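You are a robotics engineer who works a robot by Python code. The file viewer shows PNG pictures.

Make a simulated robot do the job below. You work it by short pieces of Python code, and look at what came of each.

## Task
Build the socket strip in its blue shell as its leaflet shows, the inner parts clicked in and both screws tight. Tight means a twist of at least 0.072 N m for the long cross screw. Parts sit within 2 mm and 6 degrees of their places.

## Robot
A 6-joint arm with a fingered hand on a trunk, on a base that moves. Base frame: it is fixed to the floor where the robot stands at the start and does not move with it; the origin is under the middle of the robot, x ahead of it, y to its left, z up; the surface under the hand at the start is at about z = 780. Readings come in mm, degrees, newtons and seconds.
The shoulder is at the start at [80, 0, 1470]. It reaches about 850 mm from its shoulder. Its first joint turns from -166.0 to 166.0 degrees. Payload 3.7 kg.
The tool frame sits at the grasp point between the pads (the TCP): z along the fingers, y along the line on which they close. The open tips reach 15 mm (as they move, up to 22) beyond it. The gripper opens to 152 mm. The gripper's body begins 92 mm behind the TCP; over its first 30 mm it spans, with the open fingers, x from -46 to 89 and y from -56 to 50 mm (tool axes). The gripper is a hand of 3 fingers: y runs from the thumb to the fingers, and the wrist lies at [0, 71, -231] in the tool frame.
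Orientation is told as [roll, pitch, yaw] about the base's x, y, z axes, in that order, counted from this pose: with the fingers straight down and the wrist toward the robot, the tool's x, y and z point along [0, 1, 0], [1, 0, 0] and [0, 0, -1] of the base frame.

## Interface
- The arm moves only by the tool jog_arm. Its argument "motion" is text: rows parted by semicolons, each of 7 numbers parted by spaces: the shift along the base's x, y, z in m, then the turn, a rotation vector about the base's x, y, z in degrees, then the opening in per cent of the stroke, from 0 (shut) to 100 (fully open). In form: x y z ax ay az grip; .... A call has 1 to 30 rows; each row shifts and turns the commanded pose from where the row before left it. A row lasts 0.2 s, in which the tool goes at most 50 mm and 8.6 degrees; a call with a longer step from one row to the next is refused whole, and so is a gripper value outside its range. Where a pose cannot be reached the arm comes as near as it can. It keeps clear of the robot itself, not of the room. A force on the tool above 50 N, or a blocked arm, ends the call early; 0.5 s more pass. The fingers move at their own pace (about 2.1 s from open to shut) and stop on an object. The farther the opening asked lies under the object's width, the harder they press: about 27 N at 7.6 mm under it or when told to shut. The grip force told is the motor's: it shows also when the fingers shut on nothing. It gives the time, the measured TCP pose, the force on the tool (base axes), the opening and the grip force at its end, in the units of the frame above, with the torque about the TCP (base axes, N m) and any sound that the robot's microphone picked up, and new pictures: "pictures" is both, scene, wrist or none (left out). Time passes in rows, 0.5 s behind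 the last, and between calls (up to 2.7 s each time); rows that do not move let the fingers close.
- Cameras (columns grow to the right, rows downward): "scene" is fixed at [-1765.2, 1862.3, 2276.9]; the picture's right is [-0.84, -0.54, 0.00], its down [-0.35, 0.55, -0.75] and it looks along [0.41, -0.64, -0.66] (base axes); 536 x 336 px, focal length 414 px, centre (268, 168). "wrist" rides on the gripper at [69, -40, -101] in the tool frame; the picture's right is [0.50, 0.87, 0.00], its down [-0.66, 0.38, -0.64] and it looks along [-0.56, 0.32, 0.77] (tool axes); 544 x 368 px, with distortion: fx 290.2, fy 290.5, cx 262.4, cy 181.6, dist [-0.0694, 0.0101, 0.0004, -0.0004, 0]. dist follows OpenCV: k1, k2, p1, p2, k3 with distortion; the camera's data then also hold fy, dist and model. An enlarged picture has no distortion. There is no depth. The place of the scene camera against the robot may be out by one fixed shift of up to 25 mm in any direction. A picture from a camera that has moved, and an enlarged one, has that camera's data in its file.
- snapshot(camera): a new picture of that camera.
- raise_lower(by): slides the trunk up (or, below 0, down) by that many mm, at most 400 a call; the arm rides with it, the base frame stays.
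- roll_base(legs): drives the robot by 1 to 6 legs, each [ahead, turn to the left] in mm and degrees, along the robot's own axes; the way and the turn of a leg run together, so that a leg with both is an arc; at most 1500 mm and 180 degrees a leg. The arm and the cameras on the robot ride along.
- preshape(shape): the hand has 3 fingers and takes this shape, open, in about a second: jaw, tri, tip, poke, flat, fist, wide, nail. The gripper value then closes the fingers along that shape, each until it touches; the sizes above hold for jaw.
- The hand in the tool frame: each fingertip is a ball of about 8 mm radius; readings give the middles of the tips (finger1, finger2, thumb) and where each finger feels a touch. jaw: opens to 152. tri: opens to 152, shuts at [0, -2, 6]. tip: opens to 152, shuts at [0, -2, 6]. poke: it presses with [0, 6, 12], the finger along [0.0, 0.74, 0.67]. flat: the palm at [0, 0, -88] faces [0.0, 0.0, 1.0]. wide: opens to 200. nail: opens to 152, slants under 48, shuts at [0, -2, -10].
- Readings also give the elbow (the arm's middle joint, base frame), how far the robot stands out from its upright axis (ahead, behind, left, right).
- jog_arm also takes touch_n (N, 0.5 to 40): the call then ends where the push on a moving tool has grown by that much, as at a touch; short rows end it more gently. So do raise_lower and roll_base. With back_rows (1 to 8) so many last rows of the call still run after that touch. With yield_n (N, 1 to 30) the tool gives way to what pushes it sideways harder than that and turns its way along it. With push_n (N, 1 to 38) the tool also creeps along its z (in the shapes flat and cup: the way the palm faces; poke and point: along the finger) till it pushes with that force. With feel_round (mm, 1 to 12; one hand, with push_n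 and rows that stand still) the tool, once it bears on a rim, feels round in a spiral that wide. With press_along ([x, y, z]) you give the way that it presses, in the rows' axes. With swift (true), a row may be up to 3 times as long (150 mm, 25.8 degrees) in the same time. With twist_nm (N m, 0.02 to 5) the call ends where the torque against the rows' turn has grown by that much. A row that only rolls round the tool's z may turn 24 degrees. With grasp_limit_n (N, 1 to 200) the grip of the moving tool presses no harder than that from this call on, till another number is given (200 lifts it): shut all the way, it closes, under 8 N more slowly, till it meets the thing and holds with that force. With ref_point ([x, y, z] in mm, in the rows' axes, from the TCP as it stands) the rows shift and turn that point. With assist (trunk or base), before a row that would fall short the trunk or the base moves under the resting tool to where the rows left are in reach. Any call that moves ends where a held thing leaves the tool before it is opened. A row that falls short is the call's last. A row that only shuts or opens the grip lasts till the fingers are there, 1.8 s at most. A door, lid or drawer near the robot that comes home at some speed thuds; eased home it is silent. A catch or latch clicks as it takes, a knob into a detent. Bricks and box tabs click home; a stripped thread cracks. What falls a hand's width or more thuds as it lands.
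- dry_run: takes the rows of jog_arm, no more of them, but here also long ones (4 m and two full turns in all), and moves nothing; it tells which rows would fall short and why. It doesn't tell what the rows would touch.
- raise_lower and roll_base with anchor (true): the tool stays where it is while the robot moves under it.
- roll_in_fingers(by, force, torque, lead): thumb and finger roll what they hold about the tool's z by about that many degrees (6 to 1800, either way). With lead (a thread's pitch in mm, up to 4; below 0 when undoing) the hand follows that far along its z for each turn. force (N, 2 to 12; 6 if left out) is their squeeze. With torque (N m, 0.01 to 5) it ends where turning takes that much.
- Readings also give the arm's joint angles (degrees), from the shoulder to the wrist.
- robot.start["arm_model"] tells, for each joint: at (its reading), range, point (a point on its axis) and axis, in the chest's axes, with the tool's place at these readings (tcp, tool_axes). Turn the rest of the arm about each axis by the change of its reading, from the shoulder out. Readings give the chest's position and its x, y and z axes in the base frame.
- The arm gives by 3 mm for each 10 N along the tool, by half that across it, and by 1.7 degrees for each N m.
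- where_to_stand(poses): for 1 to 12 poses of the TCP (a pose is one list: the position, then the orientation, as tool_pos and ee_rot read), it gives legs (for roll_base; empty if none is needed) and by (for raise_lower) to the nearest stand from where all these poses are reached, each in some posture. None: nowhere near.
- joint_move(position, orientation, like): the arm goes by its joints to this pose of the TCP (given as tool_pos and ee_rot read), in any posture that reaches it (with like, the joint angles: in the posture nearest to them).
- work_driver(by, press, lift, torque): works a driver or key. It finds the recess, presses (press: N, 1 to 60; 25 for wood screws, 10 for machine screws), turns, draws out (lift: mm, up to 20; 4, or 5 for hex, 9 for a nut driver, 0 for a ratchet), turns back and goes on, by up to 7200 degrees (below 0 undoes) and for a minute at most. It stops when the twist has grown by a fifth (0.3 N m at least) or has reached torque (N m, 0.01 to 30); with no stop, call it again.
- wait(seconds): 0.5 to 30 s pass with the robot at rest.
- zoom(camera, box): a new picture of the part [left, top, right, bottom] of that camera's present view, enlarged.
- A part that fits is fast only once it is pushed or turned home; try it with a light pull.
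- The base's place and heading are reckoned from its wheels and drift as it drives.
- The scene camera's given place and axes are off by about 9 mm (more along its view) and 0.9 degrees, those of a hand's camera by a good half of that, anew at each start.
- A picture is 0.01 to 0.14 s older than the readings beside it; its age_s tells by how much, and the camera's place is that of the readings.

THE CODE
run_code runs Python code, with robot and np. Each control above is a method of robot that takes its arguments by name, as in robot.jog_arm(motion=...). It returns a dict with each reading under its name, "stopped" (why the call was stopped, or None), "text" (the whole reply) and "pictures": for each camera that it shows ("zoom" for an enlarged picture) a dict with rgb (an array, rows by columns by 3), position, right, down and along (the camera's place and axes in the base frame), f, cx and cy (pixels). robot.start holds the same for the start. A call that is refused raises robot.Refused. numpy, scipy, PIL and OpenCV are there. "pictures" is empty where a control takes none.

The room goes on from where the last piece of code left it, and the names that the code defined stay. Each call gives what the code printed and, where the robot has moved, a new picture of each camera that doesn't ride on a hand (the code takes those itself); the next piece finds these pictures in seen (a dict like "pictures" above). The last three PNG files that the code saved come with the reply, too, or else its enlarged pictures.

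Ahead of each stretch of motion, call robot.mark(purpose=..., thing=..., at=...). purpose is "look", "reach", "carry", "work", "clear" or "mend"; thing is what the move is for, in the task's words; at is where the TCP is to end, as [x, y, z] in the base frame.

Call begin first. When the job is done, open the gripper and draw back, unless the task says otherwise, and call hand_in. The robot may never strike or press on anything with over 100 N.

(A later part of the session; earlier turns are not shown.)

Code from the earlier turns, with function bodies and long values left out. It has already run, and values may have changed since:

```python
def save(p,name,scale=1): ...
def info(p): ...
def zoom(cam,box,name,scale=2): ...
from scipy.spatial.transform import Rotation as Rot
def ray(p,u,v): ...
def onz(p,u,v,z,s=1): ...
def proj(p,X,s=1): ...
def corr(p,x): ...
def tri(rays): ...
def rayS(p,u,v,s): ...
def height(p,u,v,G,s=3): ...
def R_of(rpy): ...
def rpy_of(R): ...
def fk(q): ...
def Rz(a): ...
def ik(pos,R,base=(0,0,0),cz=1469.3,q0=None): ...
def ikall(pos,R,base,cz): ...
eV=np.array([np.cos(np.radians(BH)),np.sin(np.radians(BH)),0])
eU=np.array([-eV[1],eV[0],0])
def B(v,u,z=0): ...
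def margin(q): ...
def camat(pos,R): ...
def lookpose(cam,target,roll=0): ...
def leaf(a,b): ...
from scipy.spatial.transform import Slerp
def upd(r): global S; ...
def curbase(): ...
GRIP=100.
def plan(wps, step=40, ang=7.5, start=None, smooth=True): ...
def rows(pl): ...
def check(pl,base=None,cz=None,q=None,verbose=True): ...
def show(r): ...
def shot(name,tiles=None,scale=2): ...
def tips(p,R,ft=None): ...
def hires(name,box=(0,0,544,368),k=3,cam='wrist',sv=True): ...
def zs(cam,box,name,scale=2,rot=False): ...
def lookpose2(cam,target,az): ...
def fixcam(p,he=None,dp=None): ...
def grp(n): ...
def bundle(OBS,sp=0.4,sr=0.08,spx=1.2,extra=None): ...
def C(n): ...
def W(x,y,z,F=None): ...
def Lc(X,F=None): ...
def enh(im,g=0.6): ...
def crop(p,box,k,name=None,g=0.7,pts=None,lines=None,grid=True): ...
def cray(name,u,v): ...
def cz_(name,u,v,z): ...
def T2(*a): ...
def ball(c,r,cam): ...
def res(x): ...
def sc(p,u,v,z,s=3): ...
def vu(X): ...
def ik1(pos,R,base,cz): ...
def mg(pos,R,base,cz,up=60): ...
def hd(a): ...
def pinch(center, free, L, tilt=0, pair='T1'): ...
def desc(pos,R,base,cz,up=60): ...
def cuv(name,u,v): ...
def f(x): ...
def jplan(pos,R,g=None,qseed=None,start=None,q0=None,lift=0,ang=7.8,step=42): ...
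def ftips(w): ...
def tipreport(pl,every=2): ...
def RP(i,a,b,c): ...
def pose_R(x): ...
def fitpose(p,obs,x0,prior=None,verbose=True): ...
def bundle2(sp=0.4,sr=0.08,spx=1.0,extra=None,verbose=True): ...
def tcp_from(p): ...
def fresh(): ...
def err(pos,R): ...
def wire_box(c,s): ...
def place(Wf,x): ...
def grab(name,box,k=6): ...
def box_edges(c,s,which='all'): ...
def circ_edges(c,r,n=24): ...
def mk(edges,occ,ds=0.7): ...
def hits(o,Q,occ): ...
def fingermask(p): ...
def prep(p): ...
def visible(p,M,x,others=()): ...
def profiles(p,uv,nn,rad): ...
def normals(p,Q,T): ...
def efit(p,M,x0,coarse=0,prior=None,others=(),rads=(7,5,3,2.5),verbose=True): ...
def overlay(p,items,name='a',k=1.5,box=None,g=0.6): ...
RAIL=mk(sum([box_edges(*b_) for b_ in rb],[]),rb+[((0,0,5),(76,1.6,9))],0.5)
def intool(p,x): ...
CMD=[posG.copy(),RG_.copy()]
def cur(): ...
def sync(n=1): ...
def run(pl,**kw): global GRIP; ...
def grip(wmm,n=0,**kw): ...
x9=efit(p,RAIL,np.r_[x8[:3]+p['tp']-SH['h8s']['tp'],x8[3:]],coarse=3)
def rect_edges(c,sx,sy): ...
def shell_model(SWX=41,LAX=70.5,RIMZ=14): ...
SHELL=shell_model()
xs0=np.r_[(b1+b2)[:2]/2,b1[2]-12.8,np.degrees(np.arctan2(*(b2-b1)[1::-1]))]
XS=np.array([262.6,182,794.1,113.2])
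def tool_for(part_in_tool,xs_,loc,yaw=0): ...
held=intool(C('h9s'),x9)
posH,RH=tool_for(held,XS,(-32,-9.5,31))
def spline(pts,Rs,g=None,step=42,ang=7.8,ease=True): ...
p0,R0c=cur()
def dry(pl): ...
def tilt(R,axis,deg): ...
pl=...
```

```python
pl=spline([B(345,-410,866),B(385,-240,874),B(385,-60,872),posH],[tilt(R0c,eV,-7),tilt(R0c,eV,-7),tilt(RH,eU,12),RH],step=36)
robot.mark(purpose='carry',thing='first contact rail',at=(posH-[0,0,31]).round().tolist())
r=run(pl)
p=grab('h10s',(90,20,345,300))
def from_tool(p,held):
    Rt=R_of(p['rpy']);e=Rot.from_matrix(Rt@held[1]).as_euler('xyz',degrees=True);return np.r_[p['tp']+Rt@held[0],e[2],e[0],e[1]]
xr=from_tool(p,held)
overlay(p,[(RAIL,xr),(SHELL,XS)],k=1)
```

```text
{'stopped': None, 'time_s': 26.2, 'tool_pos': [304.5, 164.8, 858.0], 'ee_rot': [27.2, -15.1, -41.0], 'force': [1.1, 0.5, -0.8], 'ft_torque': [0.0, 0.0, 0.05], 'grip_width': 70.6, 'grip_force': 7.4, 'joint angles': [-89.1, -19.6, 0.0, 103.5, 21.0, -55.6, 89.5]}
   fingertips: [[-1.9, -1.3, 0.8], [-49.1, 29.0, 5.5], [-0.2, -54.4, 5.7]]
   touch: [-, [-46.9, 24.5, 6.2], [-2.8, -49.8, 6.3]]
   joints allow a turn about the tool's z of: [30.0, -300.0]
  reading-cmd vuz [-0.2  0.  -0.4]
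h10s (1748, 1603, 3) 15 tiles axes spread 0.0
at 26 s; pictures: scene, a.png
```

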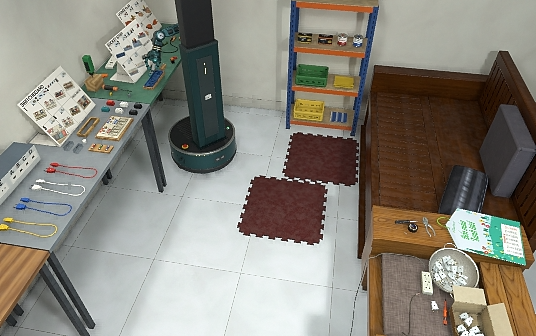

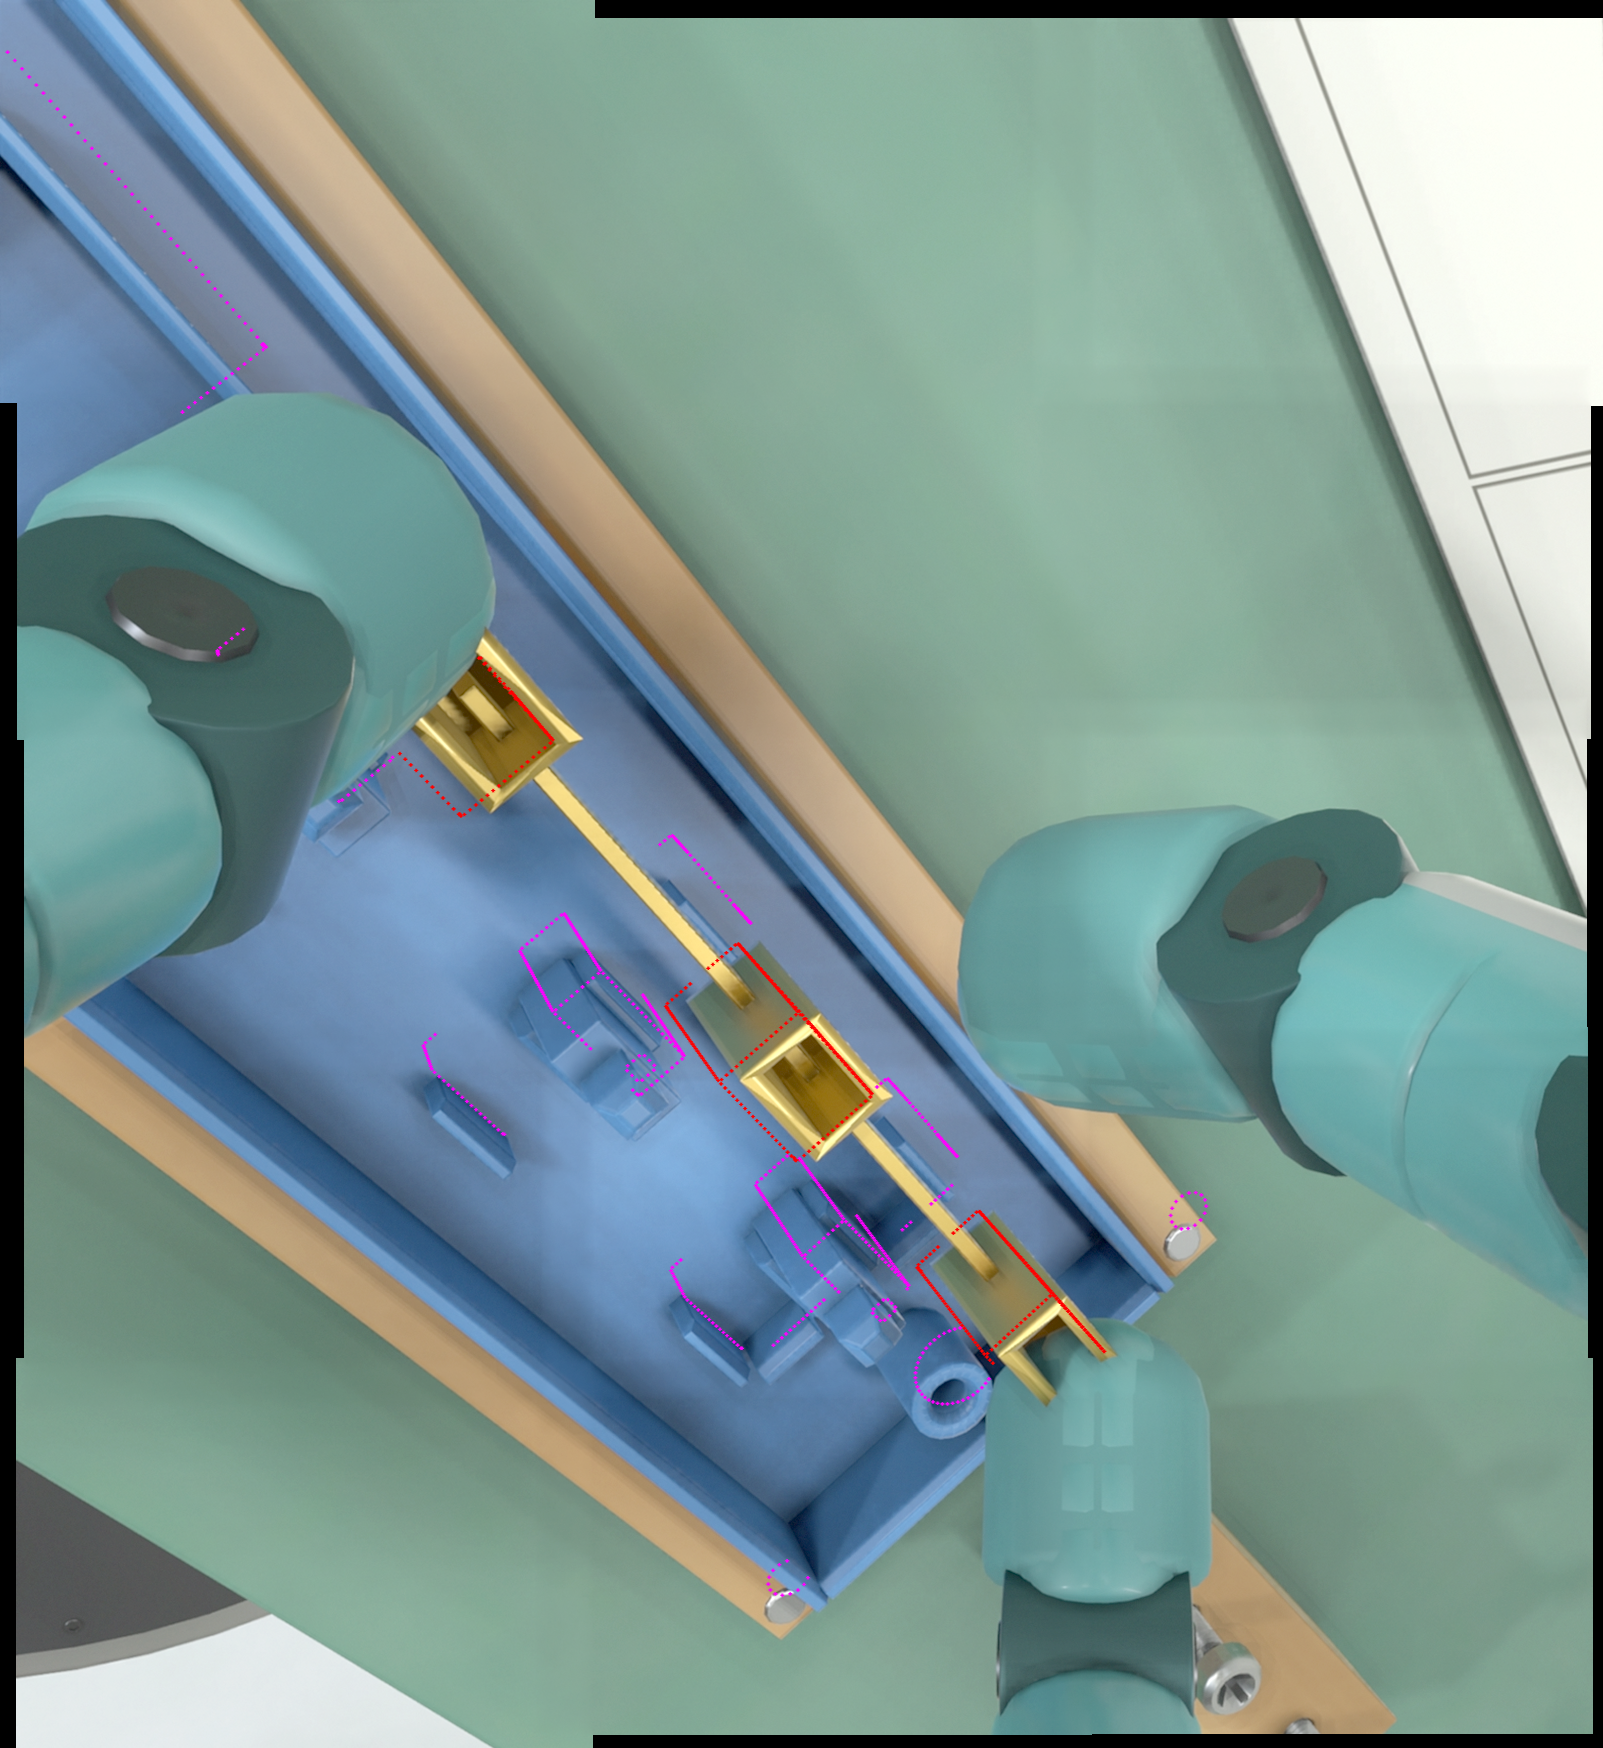

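```python
xa=efit(C('h3s'),SHELL,np.r_[xs0,0,0],verbose=False);xb=efit(C('h2s'),SHELL,np.r_[xs0,0,0],verbose=False)
def loc_on(p,x,uv,axis,val):
    o,d=ray(p,*uv);R=pose_R(x);o=R.T@(o-x[:3]);d=R.T@d;return o+d*(val-o[axis])/d[axis]
def loc_ray(p,x,uv):
    o,d=ray(p,*uv);R=pose_R(x);return R.T@(o-x[:3]),R.T@d
for u3,u2 in(((793,303),(481,218)),((236,492),(140,542)),((794,1938),(1026,1202))):
    print(np.round(tri([loc_ray(C('h3s'),xa,u3),loc_ray(C('h2s'),xb,u2)])[0],2).tolist())
p=C('h10s')
xsh=efit(p,SHELL,XS,coarse=7,others=[(RAIL,xr)])
xr=efit(p,RAIL,xr,coarse=3)
xsh=efit(p,SHELL,np.r_[xsh,0,0],others=[(RAIL,xr)],prior=lambda y:y[4:]/.15)
overlay(p,[(RAIL,xr),(SHELL,xsh)],k=1)
def rel(xp,xs_):
    R=pose_R(xs_);e=Rot.from_matrix(R.T@pose_R(xp)).as_euler('xyz',degrees=True);o=np.r_[R.T@(xp[:3]-xs_[:3]),e];print('part in shell: xyz',np.round(o[:3],2).tolist(),'rot xyz',np.round(o[3:],2).tolist());return o
rel(xr,xsh);
```

```text
[-101.88, 28.05, 14.28]
[-101.96, -28.05, 12.29]
[101.51, -27.75, 13.17]
fit [269.57, 183.94, 794.83, 112.65] n 286 / 435 rms 1.07 sd [0.06, 0.12, 0.22, 0.03]
fit [285.59, 156.62, 824.98, 112.6, -0.64, 0.23] n 452 / 453 rms 0.43 sd [0.06, 0.15, 0.25, 0.03, 0.12, 0.17]
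fit [269.77, 183.7, 794.35, 112.69, 0.04, 0.04] n 271 / 440 rms 1.0 sd [0.07, 0.14, 0.3, 0.03, 0.13, 0.13]
part in shell: xyz [-31.1, -4.13, 30.61] rot xyz [-0.68, 0.19, -0.09]
at 26 s; pictures: a.png
```

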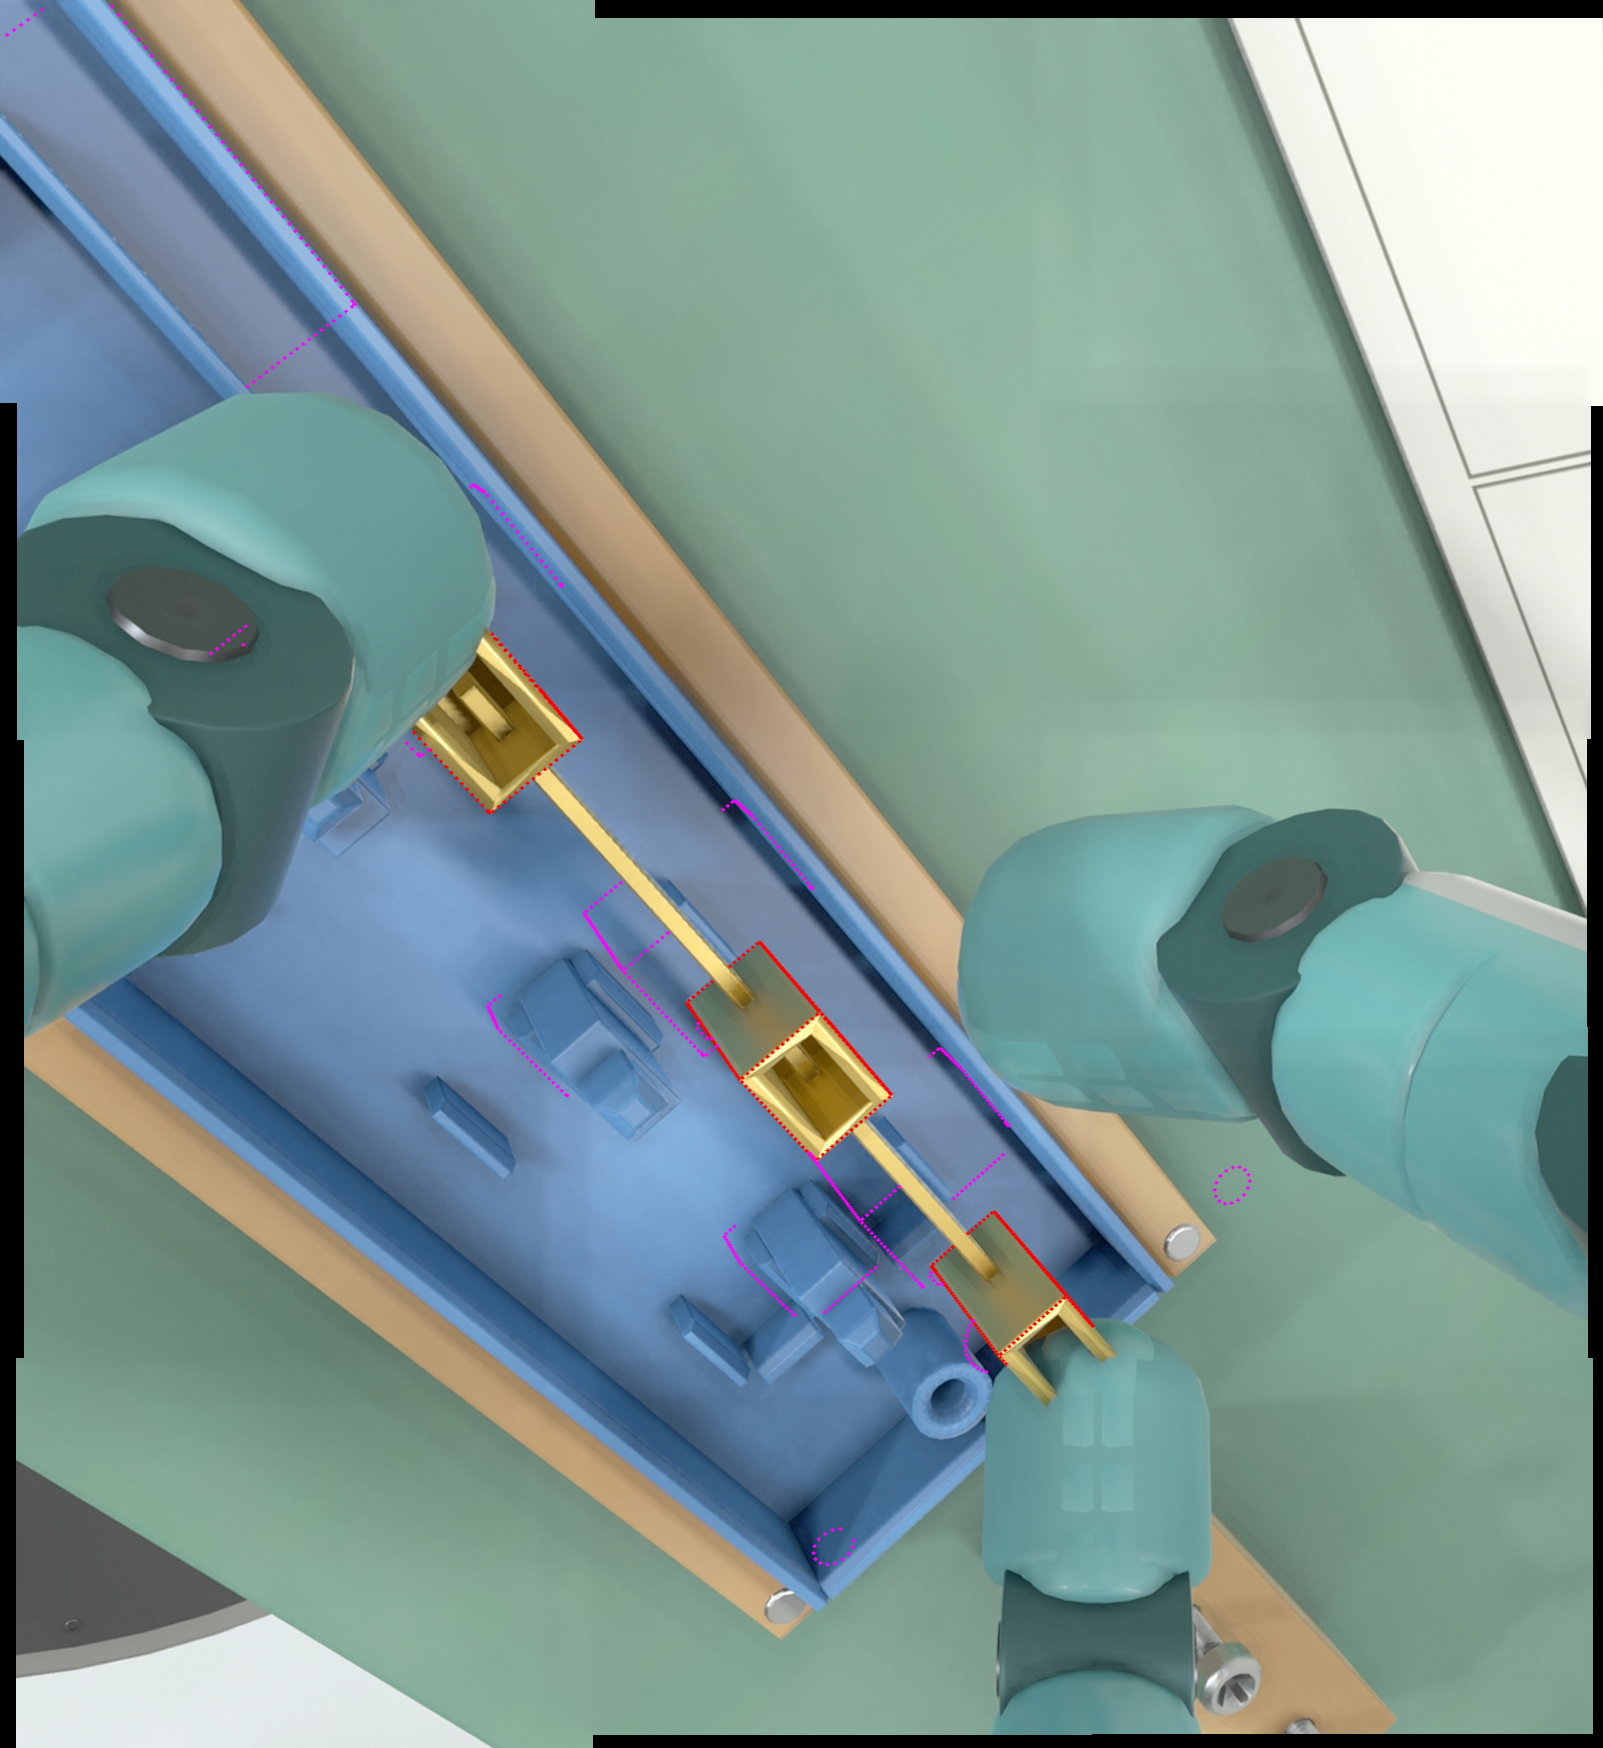

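```python
SHELL0=SHELL
SHELL=mk(SHELL0['E']+rect_edges((0,0,13.2),204,56),SHELL0['occ'][:-4]+[o for o in SHELL0['occ'][-4:]],0.6)
SHELL['occ']=[(c,s) for c,s in SHELL0['occ'] if s[2]<16.5 or s[0]==12]+[(np.array(c,float),np.array(s,float)) for t in(1,-1) for c,s in(((t*101,0,5),(2,56,16.2)),((0,t*27,5),(204,2,16.2)))]
x0=fitpose(p,[((-107,-32.9,3),(1182,1242)),((-107,32.9,3),(783,1605)),((-92,0,12.8),(951,1396)),((-27,15.8,6.5),(424,1092)),((-26,2.8,0),(519,989))],XS)
xsh=efit(p,SHELL,np.r_[x0,0,0],others=[(RAIL,xr)],prior=lambda y:y[4:]/.15)
overlay(p,[(RAIL,xr),(SHELL,xsh)],k=1);rel(xr,xsh);
```

```text
pose [261.5, 178.72, 794.45, 112.84] rms 4.81 max 13.0
fit [261.29, 178.63, 795.66, 112.8, 0.06, -0.54] n 973 / 1113 rms 1.13 sd [0.03, 0.06, 0.12, 0.02, 0.1, 0.06]
part in shell: xyz [-29.43, -13.84, 29.61] rot xyz [-0.7, 0.77, -0.2]
at 26 s; pictures: a.png
```

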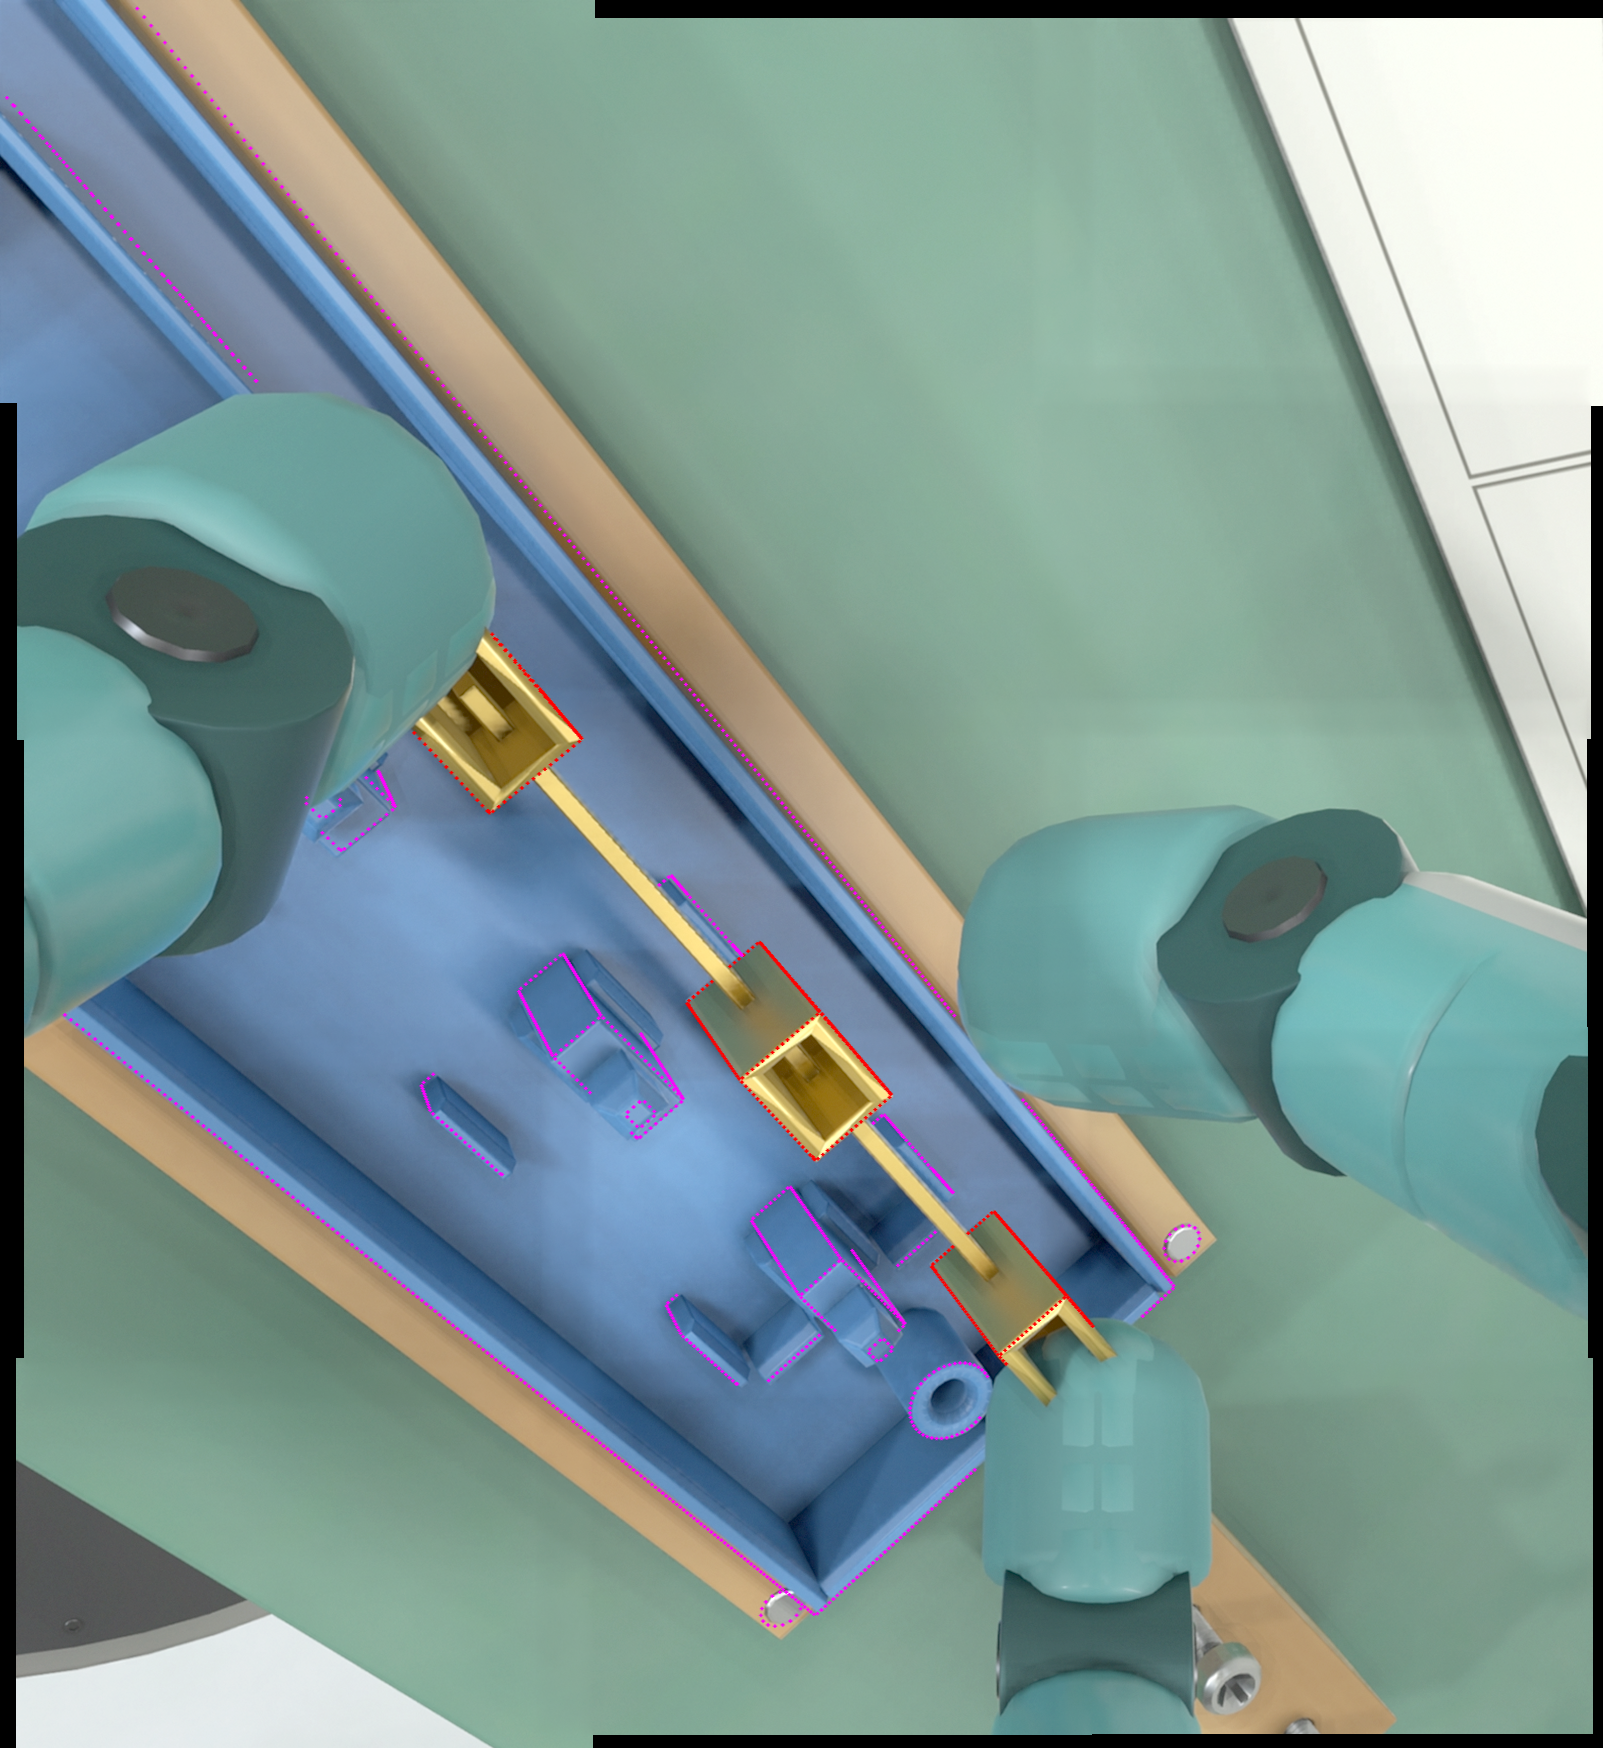

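```python
def score(p,M,x,others=()):
    v=visible(p,M,x,others);R=pose_R(x);uv,nn=normals(p,M['P'][v]@R.T+x[:3],M['T'][v]@R.T);s,g=profiles(p,uv,nn,3)
    return float(np.mean(np.minimum(g[:,abs(s)<=1].max(1),6)*(abs(s[g.argmax(1)])<=1)))
def mfit(p,M,x0,others=(),prior=None,span=1.5,n=14,ang=.5,seed=0):
    prep(p);rng=np.random.default_rng(seed);out=[];x0=np.array(x0,float)
    d=(M['P'][visible(p,M,x0,others)].mean(0)@pose_R(x0).T+x0[:3])-p['position'];d/=np.linalg.norm(d)
    for i in range(n):
        x=x0.copy()
        if i: x[:3]+=d*rng.normal()*span*1.5+rng.normal(size=3)*span*.35;x[3]+=rng.normal()*ang
        try: x=efit(p,M,x,prior=prior,others=others,rads=(12,8,5,3,2.5),verbose=False);out.append((score(p,M,x,others),x))
        except Exception as e: pass
    out.sort(key=lambda t:-t[0]);print('scores',[round(o[0],2) for o in out[:6]]);return efit(p,M,out[0][1],prior=prior,others=others,rads=(3,2.5))
xsh=mfit(p,SHELL,x0,others=[(RAIL,xr)])
xsh=efit(p,SHELL,np.r_[xsh,0,0],others=[(RAIL,xr)],prior=lambda y:y[4:]/.12,rads=(3,2.5))
overlay(p,[(RAIL,xr),(SHELL,xsh)],k=1);rel(xr,xsh);
```

```text
scores [4.34, 4.34, 4.33, 4.33, 4.33, 4.33]
fit [260.95, 177.49, 793.85, 113.31] n 1099 / 1116 rms 0.72 sd [0.02, 0.05, 0.07, 0.01]
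fit [260.95, 177.5, 793.92, 113.31, -0.04, -0.05] n 1096 / 1116 rms 0.72 sd [0.02, 0.05, 0.1, 0.01, 0.08, 0.05]
part in shell: xyz [-28.89, -14.38, 31.07] rot xyz [-0.6, 0.28, -0.71]
at 26 s; pictures: a.png
```

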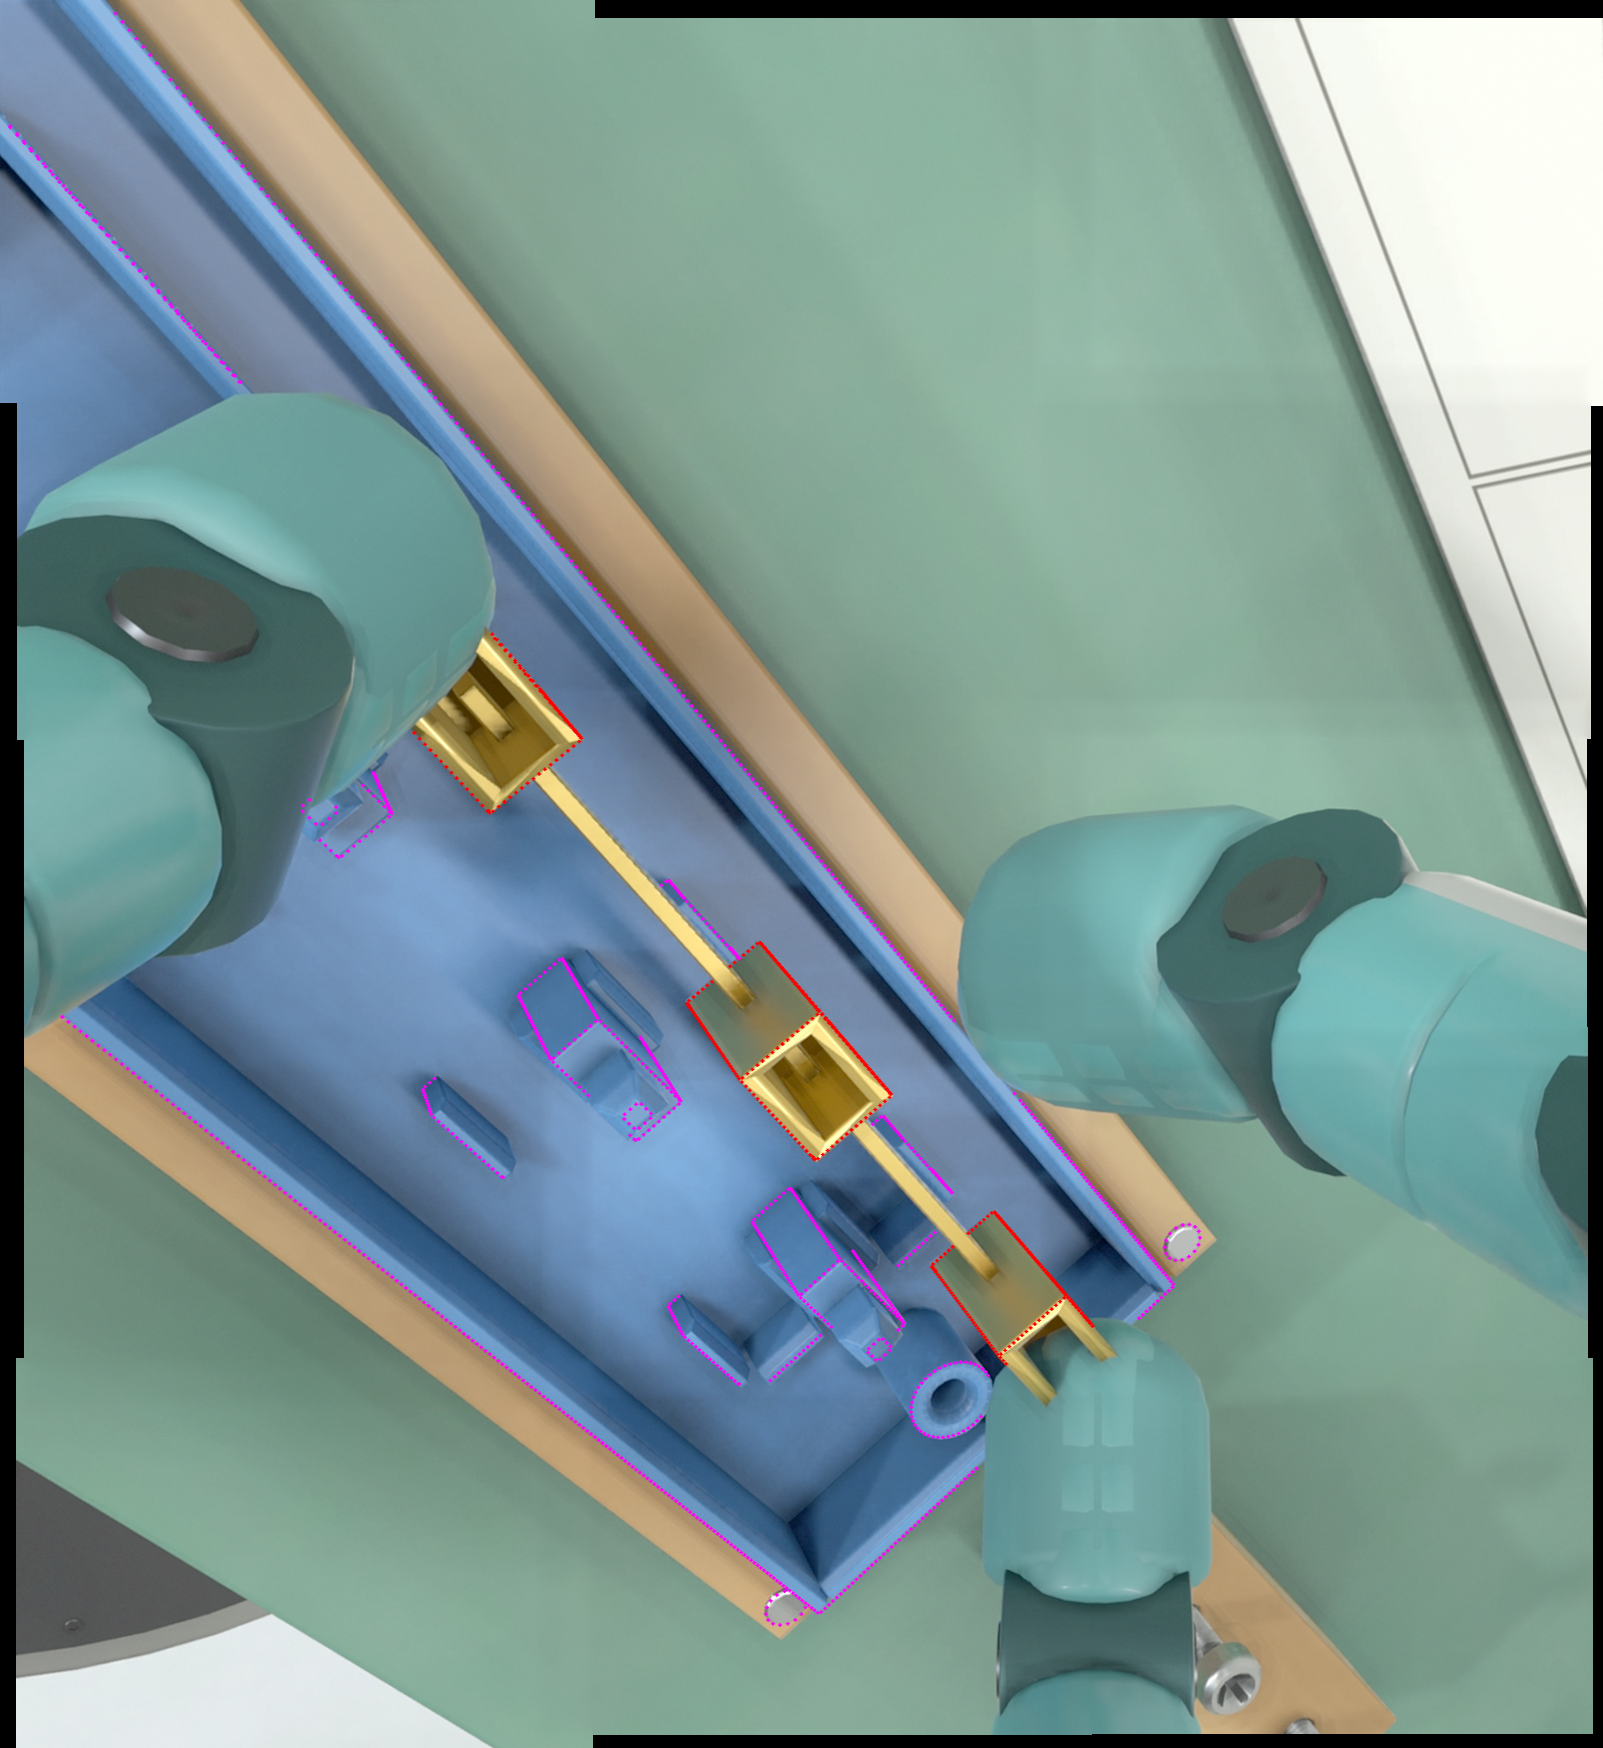

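```python
def tocmd(p,x):
    # a pose seen in picture p, expressed in the commanded frame
    Rt=R_of(p['rpy']);D=CMD[1]@Rt.T;pos=CMD[0]+D@(x[:3]-p['tp']);e=Rot.from_matrix(D@pose_R(x)).as_euler('xyz',degrees=True);return np.r_[pos,e[2],e[0],e[1]]
def topic(p,x):
    Rt=R_of(p['rpy']);D=Rt@CMD[1].T;pos=p['tp']+D@(x[:3]-CMD[0]);e=Rot.from_matrix(D@pose_R(x)).as_euler('xyz',degrees=True);return np.r_[pos,e[2],e[0],e[1]]
XS=tocmd(p,xsh);held=intool(p,xr);print(XS)
a1=tool_for(held,XS,(-32,-9.5,25));a2=tool_for(held,XS,(-32,-9.5,9))
r=run(plan([(a1[0],a1[1],None,10),(a2[0],a2[1],None,8)]))
def look_rail(name,box=(90,20,345,300),seated=()):
    global p,xr,xsh,XS,held
    p=grab(name,box);xr=efit(p,RAIL,from_tool(p,held),coarse=1.5)
    xsh=mfit(p,SHELL,topic(p,XS)[:4],others=[(RAIL,xr)],n=8,span=1,ang=.2)
    overlay(p,[(RAIL,xr),(SHELL,xsh)],k=1);o=rel(xr,xsh);XS=tocmd(p,xsh);held=intool(p,xr);print('XS',np.round(XS,2).tolist());return o
look_rail('h11s');
```

```text
[261.1 176.8 794.1 113.3  -0.2  -0.2]
{'stopped': None, 'time_s': 28.0, 'tool_pos': [299.5, 161.7, 834.4], 'ee_rot': [26.7, -15.0, -40.3], 'force': [-0.2, -0.4, -0.4], 'ft_torque': [-0.01, 0.01, -0.01], 'grip_width': 70.7, 'grip_force': 7.1, 'joint angles': [-89.2, -19.2, 0.0, 98.3, 22.7, -51.7, 86.9]}
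   fingertips: [[-1.9, -1.3, 0.8], [-49.9, 29.2, 6.1], [-0.2, -54.4, 5.7]]
   touch: [-, [-47.7, 23.9, 6.0], [-2.9, -49.9, 6.5]]
   joints allow a turn about the tool's z of: [30.0, -300.0]
  reading-cmd vuz [-1.6  2.  -1.6]
h11s (1748, 1603, 3) 15 tiles axes spread 0.0
fit [279.6, 151.61, 803.44, 113.06, -0.14, -0.28] n 457 / 458 rms 0.53 sd [0.06, 0.15, 0.25, 0.03, 0.13, 0.17]
scores [4.03, 3.98, 3.98, 3.97, 3.97, 3.96]
fit [258.93, 176.63, 794.18, 113.37] n 997 / 1024 rms 0.81 sd [0.02, 0.04, 0.05, 0.01]
part in shell: xyz [-31.16, -9.05, 9.26] rot xyz [-0.14, -0.28, -0.31]
XS [261.56, 176.54, 794.52, 113.51, -0.17, -0.43]
at 28 s; pictures: scene, a.png
```

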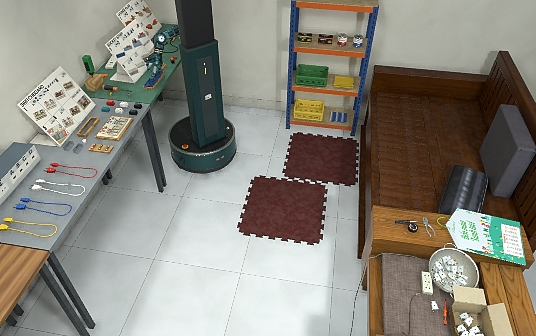

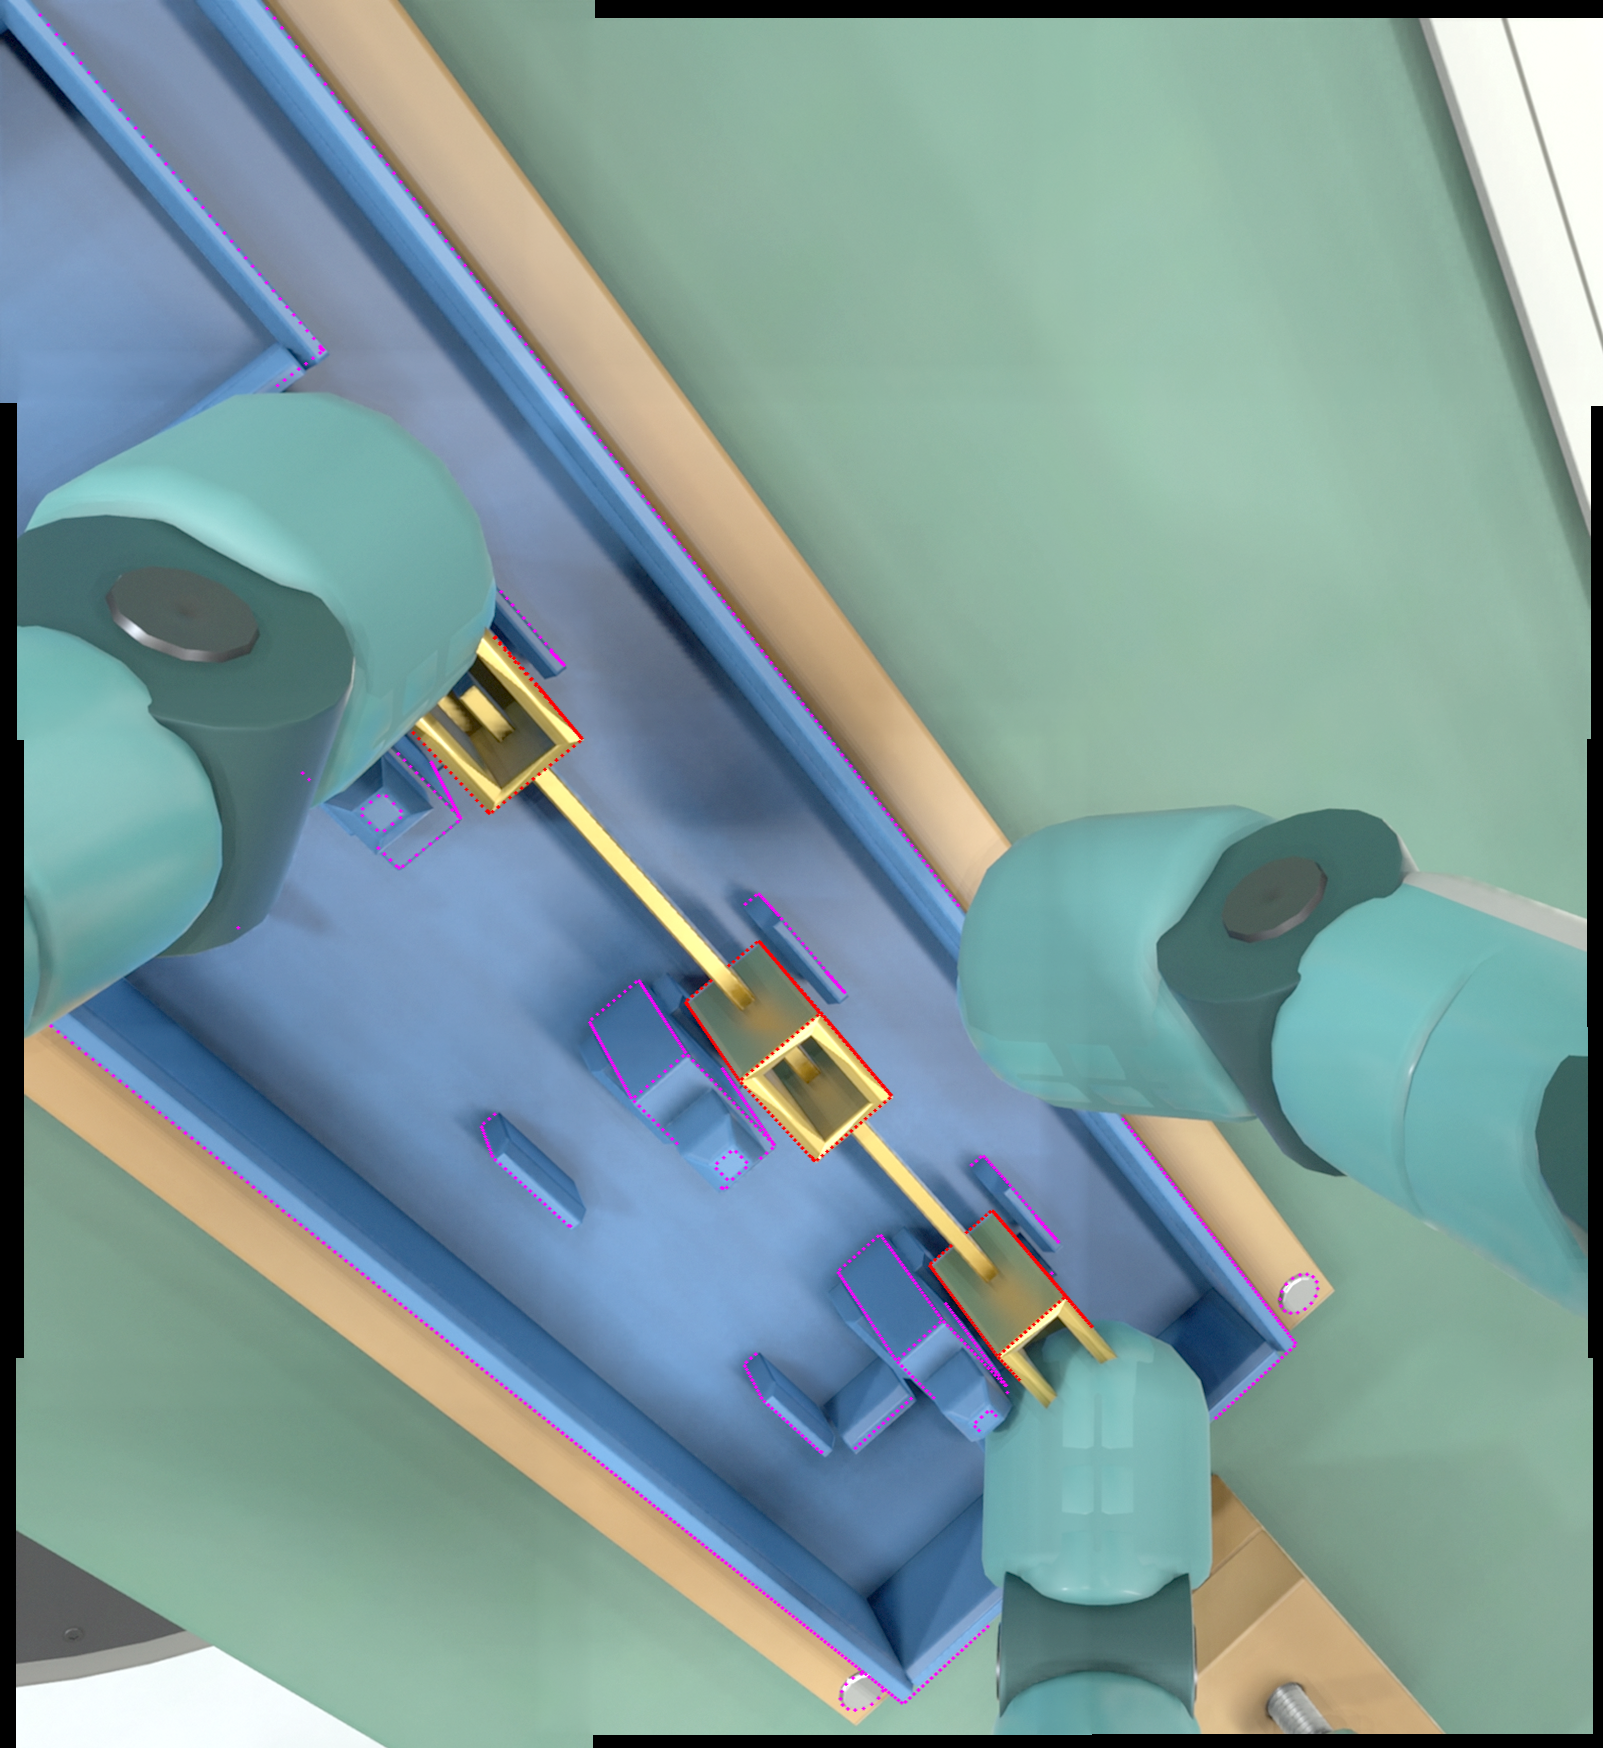

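```python
XS[4:]=0
a1=tool_for(held,XS,(-32,-9.5,7.3));a2=tool_for(held,XS,(-32,-9.5,-1.5))
robot.mark(purpose='work',thing='first contact rail',at=a2[0].round().tolist())
r=run(plan([(a1[0],a1[1],None,2.5),(a2[0],a2[1],None,1.8)]),touch_n=6)
print(r['text'])
held0=held
look_rail('h12s');
```

```text
{'stopped': None, 'time_s': 29.7, 'tool_pos': [302.6, 162.7, 826.5], 'ee_rot': [26.5, -15.6, -39.7], 'force': [0.7, -1.8, 4.7], 'ft_torque': [-0.23, 0.07, 0.14], 'grip_width': 69.8, 'grip_force': 7.1, 'joint angles': [-89.1, -18.3, 0.0, 95.7, 23.0, -50.7, 85.6]}
   fingertips: [[-1.9, -1.3, 0.8], [-49.1, 28.7, 5.5], [-0.2, -54.4, 5.7]]
   touch: [-, [-50.2, 26.8, 4.6], [-2.6, -50.1, 6.0]]
   joints allow a turn about the tool's z of: [30.0, -300.0]
   heard: snap
  reading-cmd vuz [1.  2.  1.1]
time_s: 29.7
tool_pos: [302.6, 162.7, 826.5]
ee_rot: [26.5, -15.6, -39.7]
force: [0.7, -1.8, 4.7]
ft_torque: [-0.23, 0.07, 0.14]
grip_width: 69.8
grip_force: 7.1
shape: jaw
fingertips: [[-1.9, -1.3, 0.8], [-49.1, 28.7, 5.5], [-0.2, -54.4, 5.7]]
touch: [-, [-50.2, 26.8, 4.6], [-2.6, -50.1, 6.0]]
joint angles: [-89.1, -18.3, 0.0, 95.7, 23.0, -50.7, 85.6]
elbow: [157.6, -158.5, 1135.4]
joints allow a turn about the tool's z of: [30.0, -300.0]
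trunk travel left (down, up): [-830.0, 10.0]
robot x, y, heading: [110.6, -59.6, -19.9]
stands out: [268.0, 268.0, 335.0, 304.0]
chest position: [107.8, -61.0, 1469.3]
chest axes: [[0.9401, -0.3409, 0.0004], [0.3409, 0.9401, 0.0003], [-0.0005, -0.0002, 1.0]]
heard: snap
h12s (1748, 1603, 3) 15 tiles axes spread 0.0
fit [280.07, 151.5, 793.54, 113.59, -0.19, -0.12] n 455 / 458 rms 0.54 sd [0.07, 0.15, 0.25, 0.03, 0.13, 0.17]
scores [4.11, 4.07, 4.07, 4.05, 4.04, 4.04]
fit [258.69, 176.64, 792.72, 113.52] n 957 / 984 rms 0.79 sd [0.02, 0.04, 0.05, 0.01]
part in shell: xyz [-31.59, -9.58, 0.82] rot xyz [-0.19, -0.12, 0.07]
XS [261.44, 176.25, 792.86, 113.29, 0.22, -0.35]
at 30 s; pictures: scene, a.png
```

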